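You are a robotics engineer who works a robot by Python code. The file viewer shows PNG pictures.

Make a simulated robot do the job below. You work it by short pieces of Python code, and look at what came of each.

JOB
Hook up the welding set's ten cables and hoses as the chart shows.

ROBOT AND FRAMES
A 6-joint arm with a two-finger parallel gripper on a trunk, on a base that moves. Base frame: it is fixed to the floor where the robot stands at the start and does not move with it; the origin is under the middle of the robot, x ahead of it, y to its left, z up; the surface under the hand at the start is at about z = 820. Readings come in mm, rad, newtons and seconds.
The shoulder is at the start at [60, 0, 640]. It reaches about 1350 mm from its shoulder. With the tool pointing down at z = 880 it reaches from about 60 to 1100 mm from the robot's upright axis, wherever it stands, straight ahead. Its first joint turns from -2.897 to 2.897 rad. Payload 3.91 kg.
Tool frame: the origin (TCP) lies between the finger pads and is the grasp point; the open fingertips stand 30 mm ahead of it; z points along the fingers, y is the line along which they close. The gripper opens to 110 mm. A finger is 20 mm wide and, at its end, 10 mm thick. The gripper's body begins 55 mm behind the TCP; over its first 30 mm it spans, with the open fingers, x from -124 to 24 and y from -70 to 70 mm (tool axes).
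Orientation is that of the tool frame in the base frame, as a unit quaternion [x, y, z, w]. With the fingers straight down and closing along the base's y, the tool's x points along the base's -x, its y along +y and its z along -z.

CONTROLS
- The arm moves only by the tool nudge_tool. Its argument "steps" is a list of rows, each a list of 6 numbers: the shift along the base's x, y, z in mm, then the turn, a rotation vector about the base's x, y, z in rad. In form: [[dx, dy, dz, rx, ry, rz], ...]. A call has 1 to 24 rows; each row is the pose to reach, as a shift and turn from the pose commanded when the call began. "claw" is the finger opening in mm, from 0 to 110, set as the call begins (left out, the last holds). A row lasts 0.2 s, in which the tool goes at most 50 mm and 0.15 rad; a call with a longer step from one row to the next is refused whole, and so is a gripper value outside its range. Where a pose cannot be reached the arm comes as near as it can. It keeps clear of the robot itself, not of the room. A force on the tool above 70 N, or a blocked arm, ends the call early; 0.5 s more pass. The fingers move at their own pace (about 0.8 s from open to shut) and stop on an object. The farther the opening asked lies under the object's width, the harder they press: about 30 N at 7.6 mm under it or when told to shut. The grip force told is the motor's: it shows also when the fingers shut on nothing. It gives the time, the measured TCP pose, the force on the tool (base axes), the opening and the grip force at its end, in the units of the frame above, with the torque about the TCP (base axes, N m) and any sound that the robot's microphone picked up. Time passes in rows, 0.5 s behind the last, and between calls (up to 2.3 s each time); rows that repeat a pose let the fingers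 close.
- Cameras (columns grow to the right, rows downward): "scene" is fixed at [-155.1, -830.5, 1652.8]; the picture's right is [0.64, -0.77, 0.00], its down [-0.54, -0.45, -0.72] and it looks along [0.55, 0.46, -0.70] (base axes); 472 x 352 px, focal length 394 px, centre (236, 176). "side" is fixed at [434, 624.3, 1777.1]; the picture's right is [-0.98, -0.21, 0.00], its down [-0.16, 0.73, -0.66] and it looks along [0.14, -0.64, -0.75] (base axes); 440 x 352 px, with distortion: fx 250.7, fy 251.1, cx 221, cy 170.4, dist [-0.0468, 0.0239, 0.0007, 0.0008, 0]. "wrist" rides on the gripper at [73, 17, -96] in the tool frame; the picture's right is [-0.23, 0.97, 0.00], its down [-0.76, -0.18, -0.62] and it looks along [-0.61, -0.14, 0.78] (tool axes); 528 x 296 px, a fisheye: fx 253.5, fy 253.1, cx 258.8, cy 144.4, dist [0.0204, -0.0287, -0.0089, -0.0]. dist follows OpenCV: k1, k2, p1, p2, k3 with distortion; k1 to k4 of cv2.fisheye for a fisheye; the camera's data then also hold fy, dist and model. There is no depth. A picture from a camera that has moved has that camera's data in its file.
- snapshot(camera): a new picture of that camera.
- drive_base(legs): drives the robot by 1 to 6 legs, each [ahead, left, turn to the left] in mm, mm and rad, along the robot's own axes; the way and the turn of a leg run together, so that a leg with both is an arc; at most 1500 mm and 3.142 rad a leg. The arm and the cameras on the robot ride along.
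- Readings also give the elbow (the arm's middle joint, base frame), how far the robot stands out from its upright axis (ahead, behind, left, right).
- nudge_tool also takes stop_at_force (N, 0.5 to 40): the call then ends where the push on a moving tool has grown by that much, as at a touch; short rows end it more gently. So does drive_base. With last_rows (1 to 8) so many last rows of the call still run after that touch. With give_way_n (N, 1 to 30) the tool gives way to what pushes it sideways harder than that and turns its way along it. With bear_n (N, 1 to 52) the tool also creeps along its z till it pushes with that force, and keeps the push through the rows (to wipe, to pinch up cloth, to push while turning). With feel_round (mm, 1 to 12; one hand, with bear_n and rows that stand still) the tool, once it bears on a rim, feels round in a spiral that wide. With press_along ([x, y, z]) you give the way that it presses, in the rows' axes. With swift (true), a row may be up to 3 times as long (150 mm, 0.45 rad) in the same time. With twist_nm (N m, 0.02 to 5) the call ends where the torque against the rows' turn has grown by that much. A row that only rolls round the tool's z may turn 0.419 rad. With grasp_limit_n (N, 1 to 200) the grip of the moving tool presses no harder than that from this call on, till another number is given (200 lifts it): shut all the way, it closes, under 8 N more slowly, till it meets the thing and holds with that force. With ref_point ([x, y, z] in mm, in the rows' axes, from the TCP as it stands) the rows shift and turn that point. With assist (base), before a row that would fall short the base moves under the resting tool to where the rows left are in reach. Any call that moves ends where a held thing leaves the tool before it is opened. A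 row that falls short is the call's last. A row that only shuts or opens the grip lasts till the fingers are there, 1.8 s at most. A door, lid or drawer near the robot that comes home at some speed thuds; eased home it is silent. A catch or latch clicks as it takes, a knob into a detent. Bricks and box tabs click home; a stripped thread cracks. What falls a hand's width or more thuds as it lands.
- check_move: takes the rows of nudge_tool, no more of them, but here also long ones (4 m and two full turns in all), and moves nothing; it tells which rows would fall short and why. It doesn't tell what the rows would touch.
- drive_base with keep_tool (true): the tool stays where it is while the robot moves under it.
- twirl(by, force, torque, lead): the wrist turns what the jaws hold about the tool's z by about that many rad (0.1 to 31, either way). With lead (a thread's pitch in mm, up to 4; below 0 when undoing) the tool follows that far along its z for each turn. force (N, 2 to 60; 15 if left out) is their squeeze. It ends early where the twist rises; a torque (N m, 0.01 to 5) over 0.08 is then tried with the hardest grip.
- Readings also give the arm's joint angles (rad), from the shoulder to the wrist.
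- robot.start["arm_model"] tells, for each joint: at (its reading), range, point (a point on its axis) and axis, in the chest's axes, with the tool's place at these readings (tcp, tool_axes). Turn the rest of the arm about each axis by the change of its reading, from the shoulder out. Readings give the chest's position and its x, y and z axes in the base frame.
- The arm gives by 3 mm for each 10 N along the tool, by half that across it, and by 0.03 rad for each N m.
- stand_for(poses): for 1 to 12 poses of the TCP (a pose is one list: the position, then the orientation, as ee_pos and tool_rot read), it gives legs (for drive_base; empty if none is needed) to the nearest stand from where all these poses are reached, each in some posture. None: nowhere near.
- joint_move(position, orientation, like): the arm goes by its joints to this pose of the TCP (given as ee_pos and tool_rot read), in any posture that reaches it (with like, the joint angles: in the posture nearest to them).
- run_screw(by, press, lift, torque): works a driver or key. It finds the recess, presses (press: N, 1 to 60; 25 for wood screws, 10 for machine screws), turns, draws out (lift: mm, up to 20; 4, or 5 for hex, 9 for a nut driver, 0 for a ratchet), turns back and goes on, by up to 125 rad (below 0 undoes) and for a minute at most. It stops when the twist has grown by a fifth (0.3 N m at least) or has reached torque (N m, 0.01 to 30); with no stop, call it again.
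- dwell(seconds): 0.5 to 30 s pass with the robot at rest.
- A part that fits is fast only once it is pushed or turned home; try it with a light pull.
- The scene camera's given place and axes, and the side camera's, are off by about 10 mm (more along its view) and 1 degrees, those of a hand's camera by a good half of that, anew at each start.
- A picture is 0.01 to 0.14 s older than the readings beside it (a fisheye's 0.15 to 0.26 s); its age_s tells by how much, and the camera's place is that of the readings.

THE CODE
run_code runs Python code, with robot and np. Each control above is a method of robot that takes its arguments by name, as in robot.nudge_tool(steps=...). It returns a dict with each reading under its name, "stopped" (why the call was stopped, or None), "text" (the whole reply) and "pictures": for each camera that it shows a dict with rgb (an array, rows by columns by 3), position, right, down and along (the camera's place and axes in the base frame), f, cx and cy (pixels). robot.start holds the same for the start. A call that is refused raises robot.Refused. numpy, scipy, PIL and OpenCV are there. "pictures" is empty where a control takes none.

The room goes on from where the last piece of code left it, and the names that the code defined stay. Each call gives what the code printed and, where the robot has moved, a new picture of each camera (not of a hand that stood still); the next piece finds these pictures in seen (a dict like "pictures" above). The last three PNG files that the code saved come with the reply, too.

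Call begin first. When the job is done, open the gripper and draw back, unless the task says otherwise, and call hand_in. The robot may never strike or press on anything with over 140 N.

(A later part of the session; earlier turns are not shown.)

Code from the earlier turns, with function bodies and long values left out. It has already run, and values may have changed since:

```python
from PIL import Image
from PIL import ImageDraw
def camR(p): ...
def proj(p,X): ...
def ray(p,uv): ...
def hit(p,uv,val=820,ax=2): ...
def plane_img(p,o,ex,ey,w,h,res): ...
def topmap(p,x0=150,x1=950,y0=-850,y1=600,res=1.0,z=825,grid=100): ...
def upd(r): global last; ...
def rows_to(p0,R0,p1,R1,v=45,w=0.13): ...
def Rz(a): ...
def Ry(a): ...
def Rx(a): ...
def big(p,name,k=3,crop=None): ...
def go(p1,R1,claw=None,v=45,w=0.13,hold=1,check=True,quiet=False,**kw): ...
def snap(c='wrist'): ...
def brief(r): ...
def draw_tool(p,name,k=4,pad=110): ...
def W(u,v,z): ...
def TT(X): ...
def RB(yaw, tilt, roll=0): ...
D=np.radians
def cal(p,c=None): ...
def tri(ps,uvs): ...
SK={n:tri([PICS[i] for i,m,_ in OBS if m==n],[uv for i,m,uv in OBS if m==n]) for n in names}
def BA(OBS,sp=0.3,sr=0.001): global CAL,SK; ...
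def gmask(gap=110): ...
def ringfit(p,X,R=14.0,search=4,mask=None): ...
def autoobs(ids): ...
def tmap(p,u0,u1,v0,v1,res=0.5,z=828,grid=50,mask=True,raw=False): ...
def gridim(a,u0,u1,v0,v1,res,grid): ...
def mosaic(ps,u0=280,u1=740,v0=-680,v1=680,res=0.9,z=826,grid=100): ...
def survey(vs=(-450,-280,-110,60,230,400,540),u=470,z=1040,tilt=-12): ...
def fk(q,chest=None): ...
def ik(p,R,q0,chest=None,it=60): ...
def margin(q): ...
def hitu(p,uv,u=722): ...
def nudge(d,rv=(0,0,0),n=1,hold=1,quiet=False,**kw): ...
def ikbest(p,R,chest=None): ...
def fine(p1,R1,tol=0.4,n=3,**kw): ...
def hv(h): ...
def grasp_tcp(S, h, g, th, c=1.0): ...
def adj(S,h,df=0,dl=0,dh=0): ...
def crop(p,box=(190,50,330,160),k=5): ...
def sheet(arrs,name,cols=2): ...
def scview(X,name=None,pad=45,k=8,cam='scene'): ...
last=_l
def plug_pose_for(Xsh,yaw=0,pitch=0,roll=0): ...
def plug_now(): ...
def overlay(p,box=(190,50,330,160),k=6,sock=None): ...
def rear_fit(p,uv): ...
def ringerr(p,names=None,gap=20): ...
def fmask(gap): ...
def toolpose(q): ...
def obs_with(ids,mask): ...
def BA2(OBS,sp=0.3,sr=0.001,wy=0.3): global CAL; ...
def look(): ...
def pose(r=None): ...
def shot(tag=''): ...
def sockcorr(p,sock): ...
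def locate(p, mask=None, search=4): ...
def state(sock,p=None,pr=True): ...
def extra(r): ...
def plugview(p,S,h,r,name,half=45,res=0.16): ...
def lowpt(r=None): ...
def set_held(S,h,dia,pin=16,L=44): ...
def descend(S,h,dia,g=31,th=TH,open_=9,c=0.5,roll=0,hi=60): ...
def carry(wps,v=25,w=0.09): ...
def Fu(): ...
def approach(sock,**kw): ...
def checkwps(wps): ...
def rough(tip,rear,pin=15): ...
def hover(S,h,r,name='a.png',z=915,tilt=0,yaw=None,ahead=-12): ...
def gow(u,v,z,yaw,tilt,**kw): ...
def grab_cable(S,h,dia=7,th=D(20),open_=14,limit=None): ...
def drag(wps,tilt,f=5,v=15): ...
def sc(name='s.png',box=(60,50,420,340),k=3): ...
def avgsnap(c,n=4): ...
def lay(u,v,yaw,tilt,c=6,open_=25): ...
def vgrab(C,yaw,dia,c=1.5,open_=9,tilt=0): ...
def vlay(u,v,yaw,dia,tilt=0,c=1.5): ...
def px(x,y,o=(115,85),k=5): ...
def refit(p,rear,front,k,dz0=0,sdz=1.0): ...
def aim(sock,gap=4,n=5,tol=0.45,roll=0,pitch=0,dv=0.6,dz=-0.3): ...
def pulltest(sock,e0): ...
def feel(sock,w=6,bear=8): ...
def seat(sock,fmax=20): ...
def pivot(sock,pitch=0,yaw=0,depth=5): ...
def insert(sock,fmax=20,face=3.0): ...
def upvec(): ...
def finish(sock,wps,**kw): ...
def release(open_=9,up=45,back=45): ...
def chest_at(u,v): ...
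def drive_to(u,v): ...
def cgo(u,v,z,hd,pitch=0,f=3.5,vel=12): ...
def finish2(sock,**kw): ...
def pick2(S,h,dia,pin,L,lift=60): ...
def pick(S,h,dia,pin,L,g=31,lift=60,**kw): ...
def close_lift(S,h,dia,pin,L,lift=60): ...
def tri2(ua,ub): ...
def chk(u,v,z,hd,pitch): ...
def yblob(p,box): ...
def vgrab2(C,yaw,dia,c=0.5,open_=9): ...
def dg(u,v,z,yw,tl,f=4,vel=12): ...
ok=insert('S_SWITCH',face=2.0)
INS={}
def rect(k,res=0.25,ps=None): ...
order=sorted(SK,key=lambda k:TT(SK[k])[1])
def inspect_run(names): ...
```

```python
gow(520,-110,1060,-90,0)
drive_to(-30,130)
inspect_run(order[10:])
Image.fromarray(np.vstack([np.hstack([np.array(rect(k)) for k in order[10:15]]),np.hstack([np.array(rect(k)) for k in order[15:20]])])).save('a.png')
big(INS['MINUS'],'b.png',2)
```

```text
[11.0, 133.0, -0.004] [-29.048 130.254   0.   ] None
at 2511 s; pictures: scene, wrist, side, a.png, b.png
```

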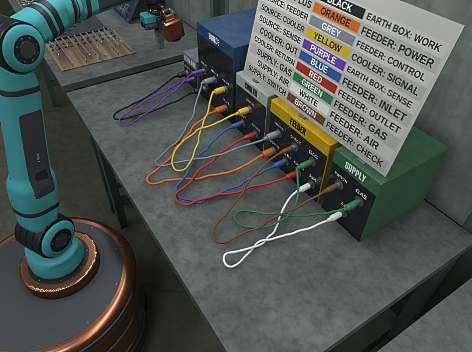

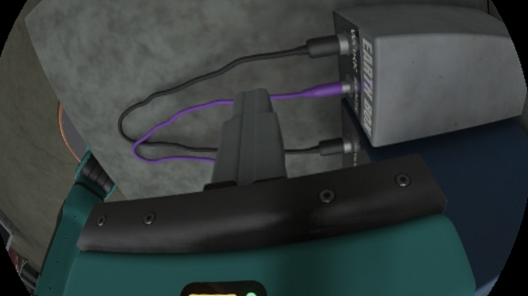

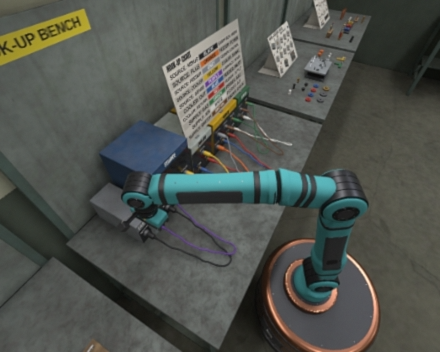

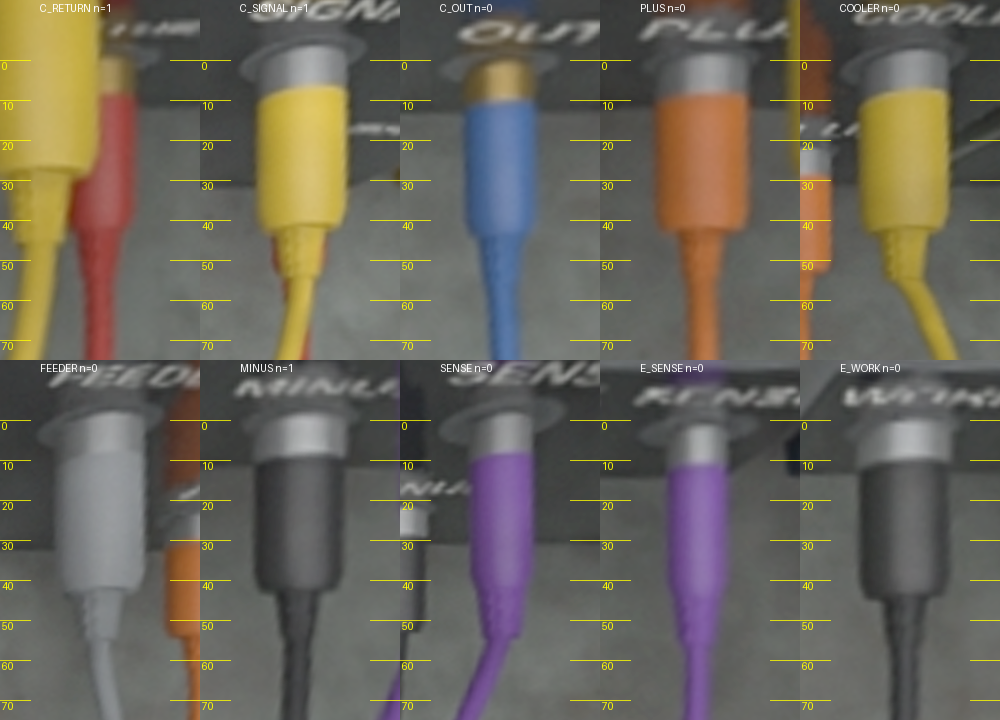

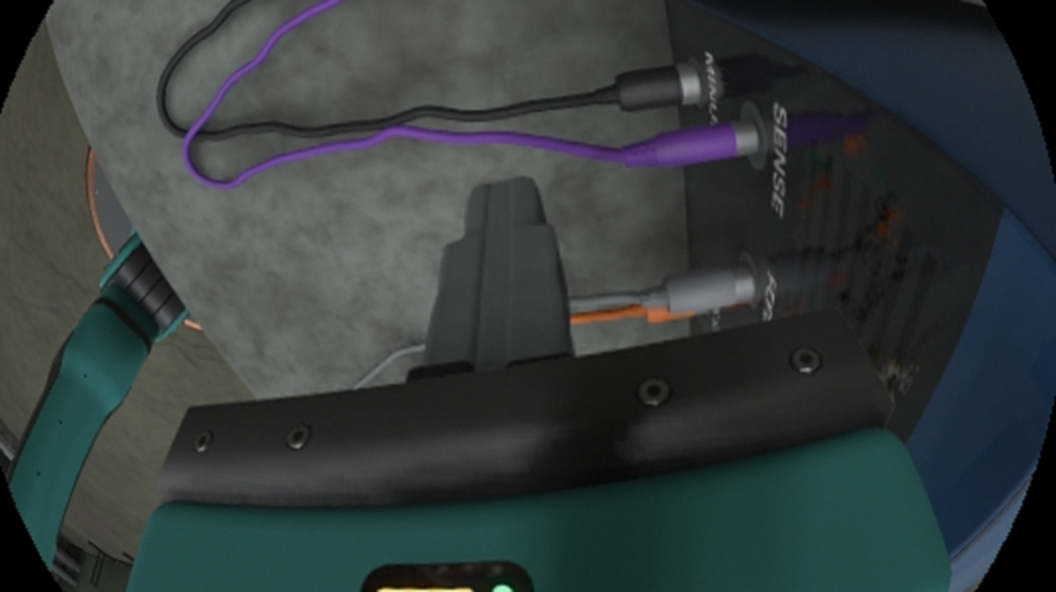

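```python
def rect2(k,src=None,res=0.125):
    p=INS[src or k]; q=cal(p); X=SK[k]
    a=plane_img(q,X+W(10,20,0),W(0,-1,0),W(-1,0,0),int(40/res),int(30/res),res)
    a=np.clip(255*(a/200.)**0.75,0,255).astype(np.uint8); im=Image.fromarray(a); d=ImageDraw.Draw(im,'RGBA')
    for kk in range(-4,17,2):
        y=(10+kk)/res; d.line([(0,y),(25,y)],fill=(255,255,0,200)); d.line([(295,y),(320,y)],fill=(255,255,0,200)); d.text((2,y),str(kk),fill='yellow')
    d.text((120,2),k,fill='white'); return np.array(im)
rows=[[rect2('MINUS'),rect2('E_WORK'),rect2('PLUS'),rect2('F_POWER')],[rect2('C_OUT'),rect2('F_INLET'),rect2('C_RETURN','C_SIGNAL'),rect2('F_OUTLET','F_INLET')],[rect2('E_SENSE'),rect2('SENSE'),rect2('F_AIR'),rect2('S_AIR','S_GAS')]]
Image.fromarray(np.vstack([np.hstack(r) for r in rows])).save('a.png')
gow(520,440,1100,-90,0); gow(480,100,1150,0,0); gow(470,-190,1230,0,55)
big(Image.fromarray(look()['rgb']).rotate(180) and dict(look(),rgb=look()['rgb'][::-1,::-1].copy()),'b.png',3)
```

```text
at 2519 s; pictures: scene, wrist, side, a.png, b.png
```

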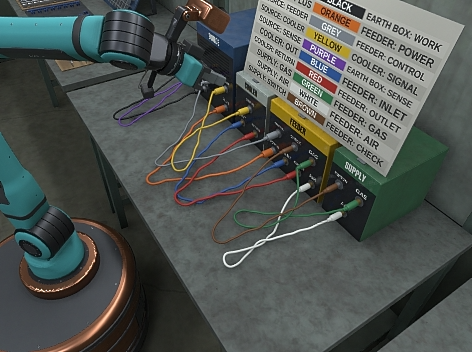

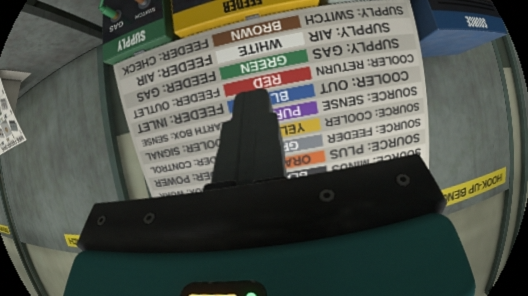

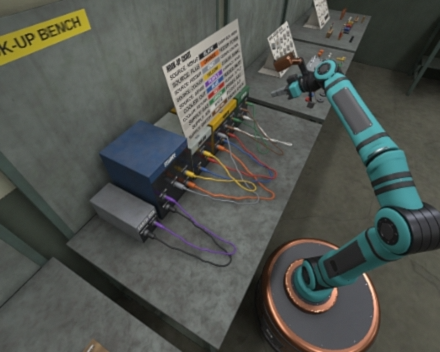

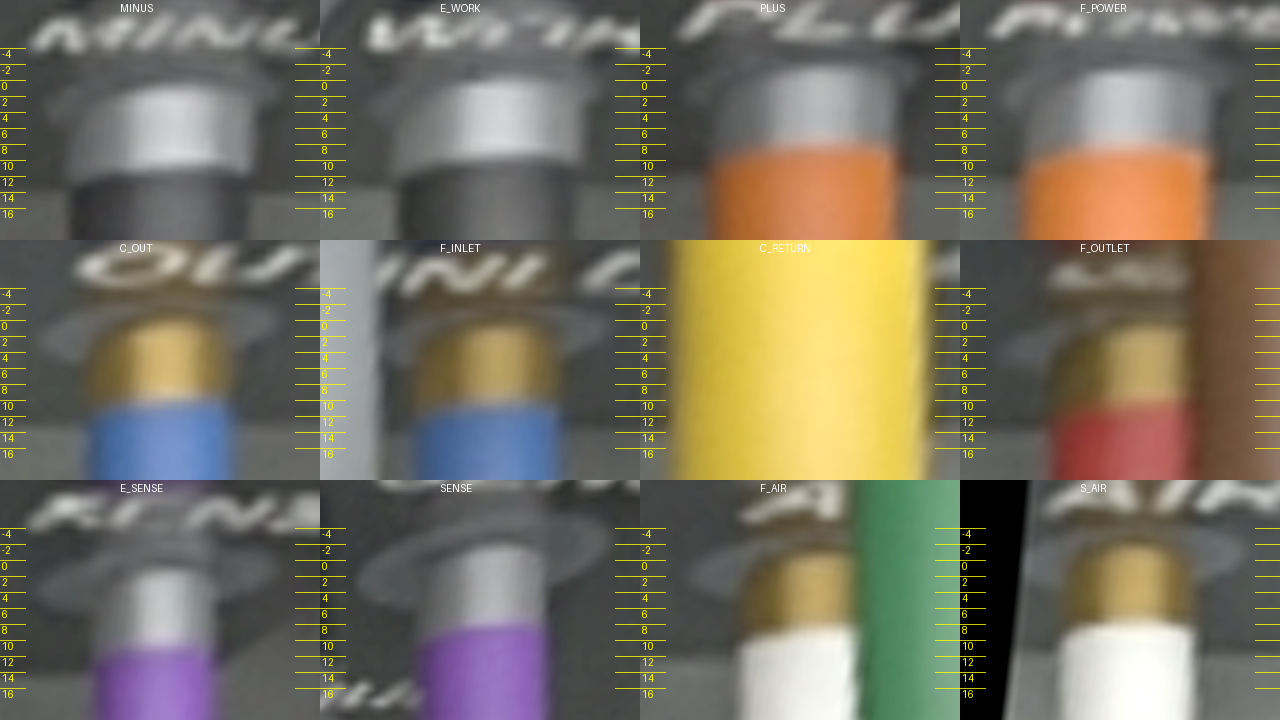

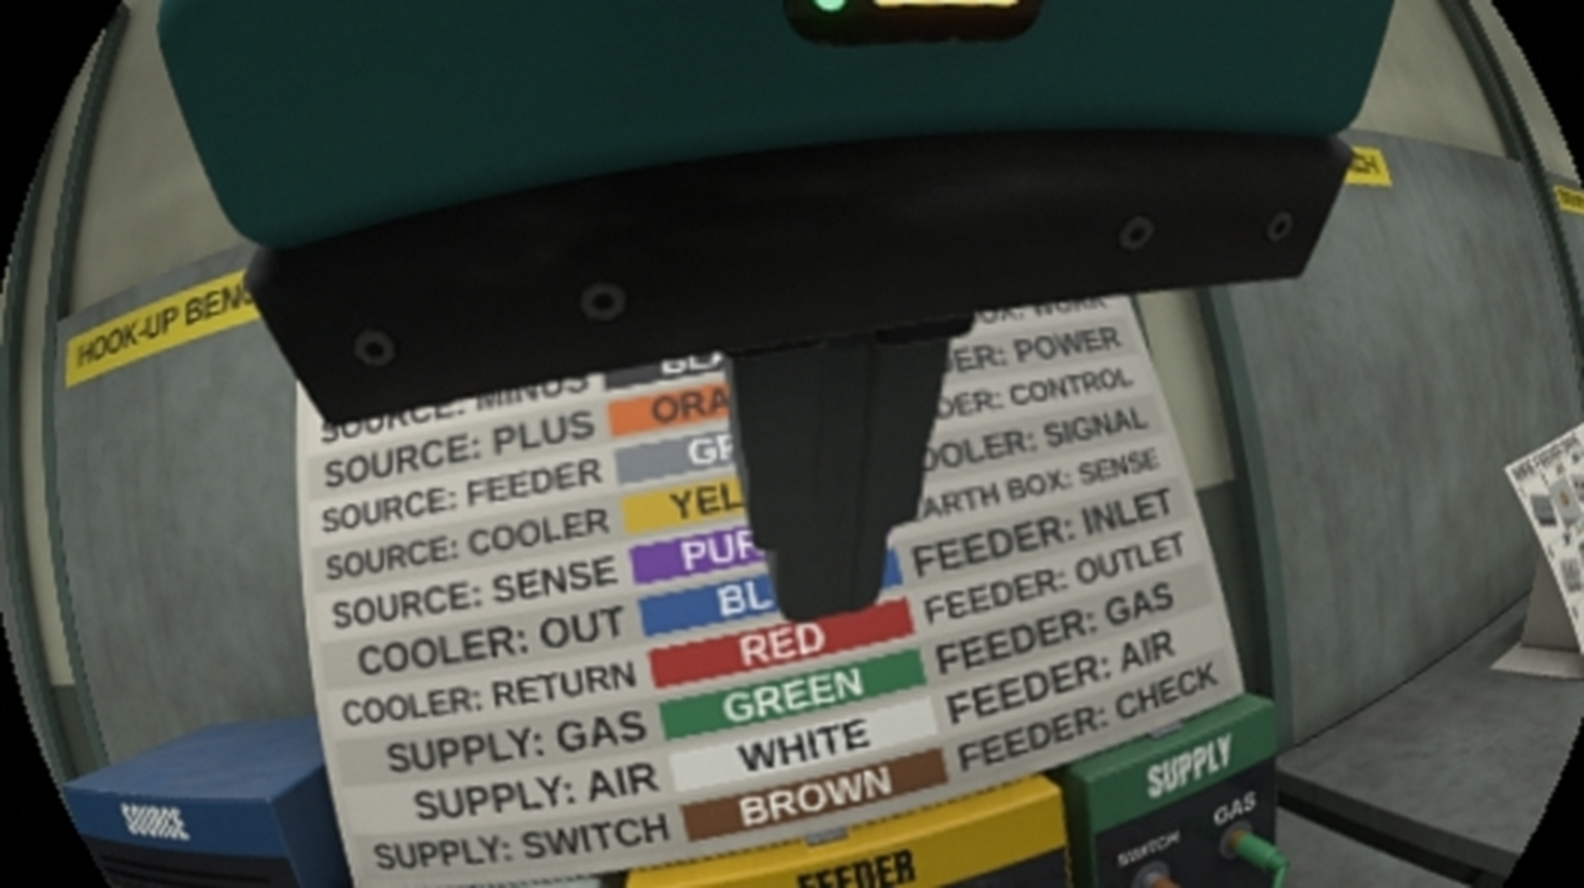

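```python
ims=[]
for v in (300,-20,-300):
    gow(480,v,1060,0,28,claw=110,hold=3); p=look()
    q=cal(p); rgb=q['rgb'].copy()
    a=plane_img(q,W(722,v+230,1010),W(0,-1,0),np.array([0,0,-1.]),int(460/0.45),int(190/0.45),0.45); ims.append((255*(a/255.)**0.8).astype(np.uint8))
Image.fromarray(np.vstack(ims)).save('a.png')
gow(380,100,1200,0,10,claw=110)
drive_to(-200,130)
upd(robot.dwell(seconds=3)); print(last['finger_gap'],extra(last),TT(pose()[0]))
sc('s.png',(90,0,460,300),3)
```

```text
[-147.4, 184.8, 0.001] [-195.687  132.607    0.   ] None 
109.9  [ 207.884  101.613 1204.271]
at 2536 s; pictures: scene, wrist, side, a.png, s.png
```

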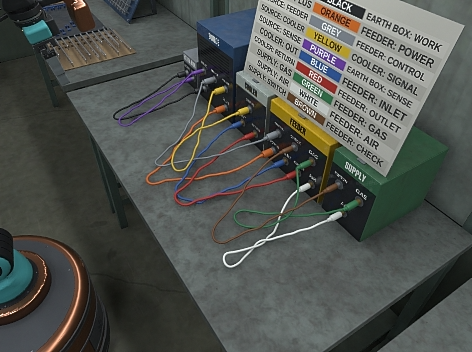

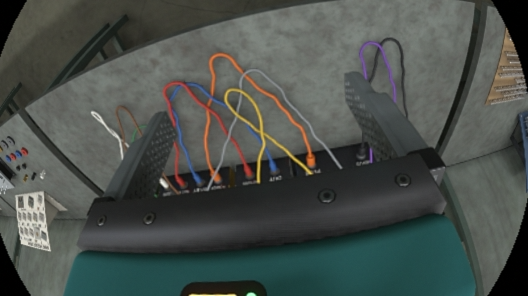

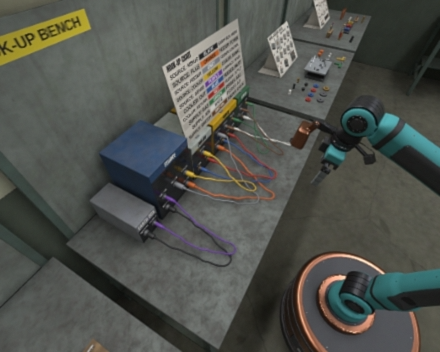

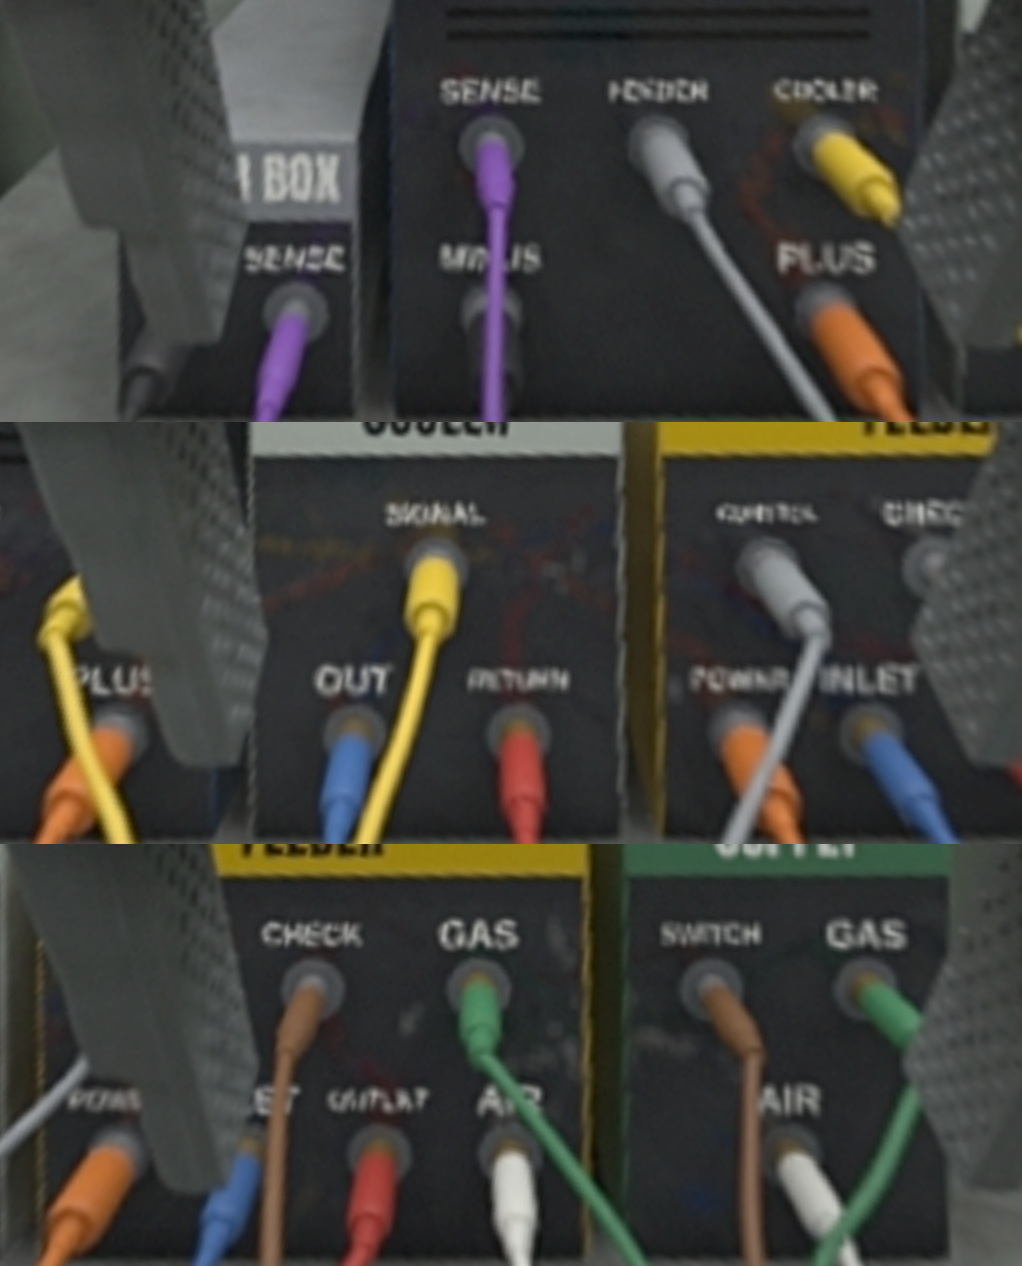

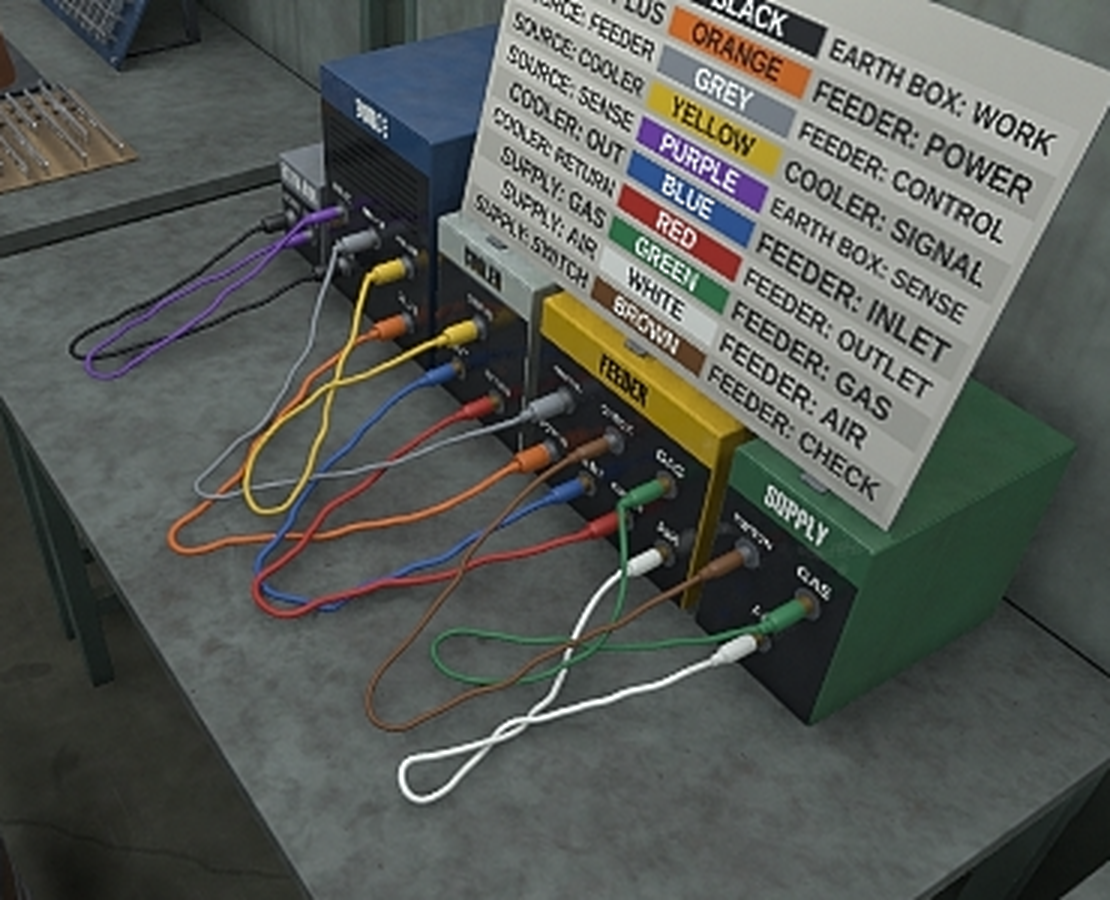

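Request:
hand_in()

```text
Handed in.
```

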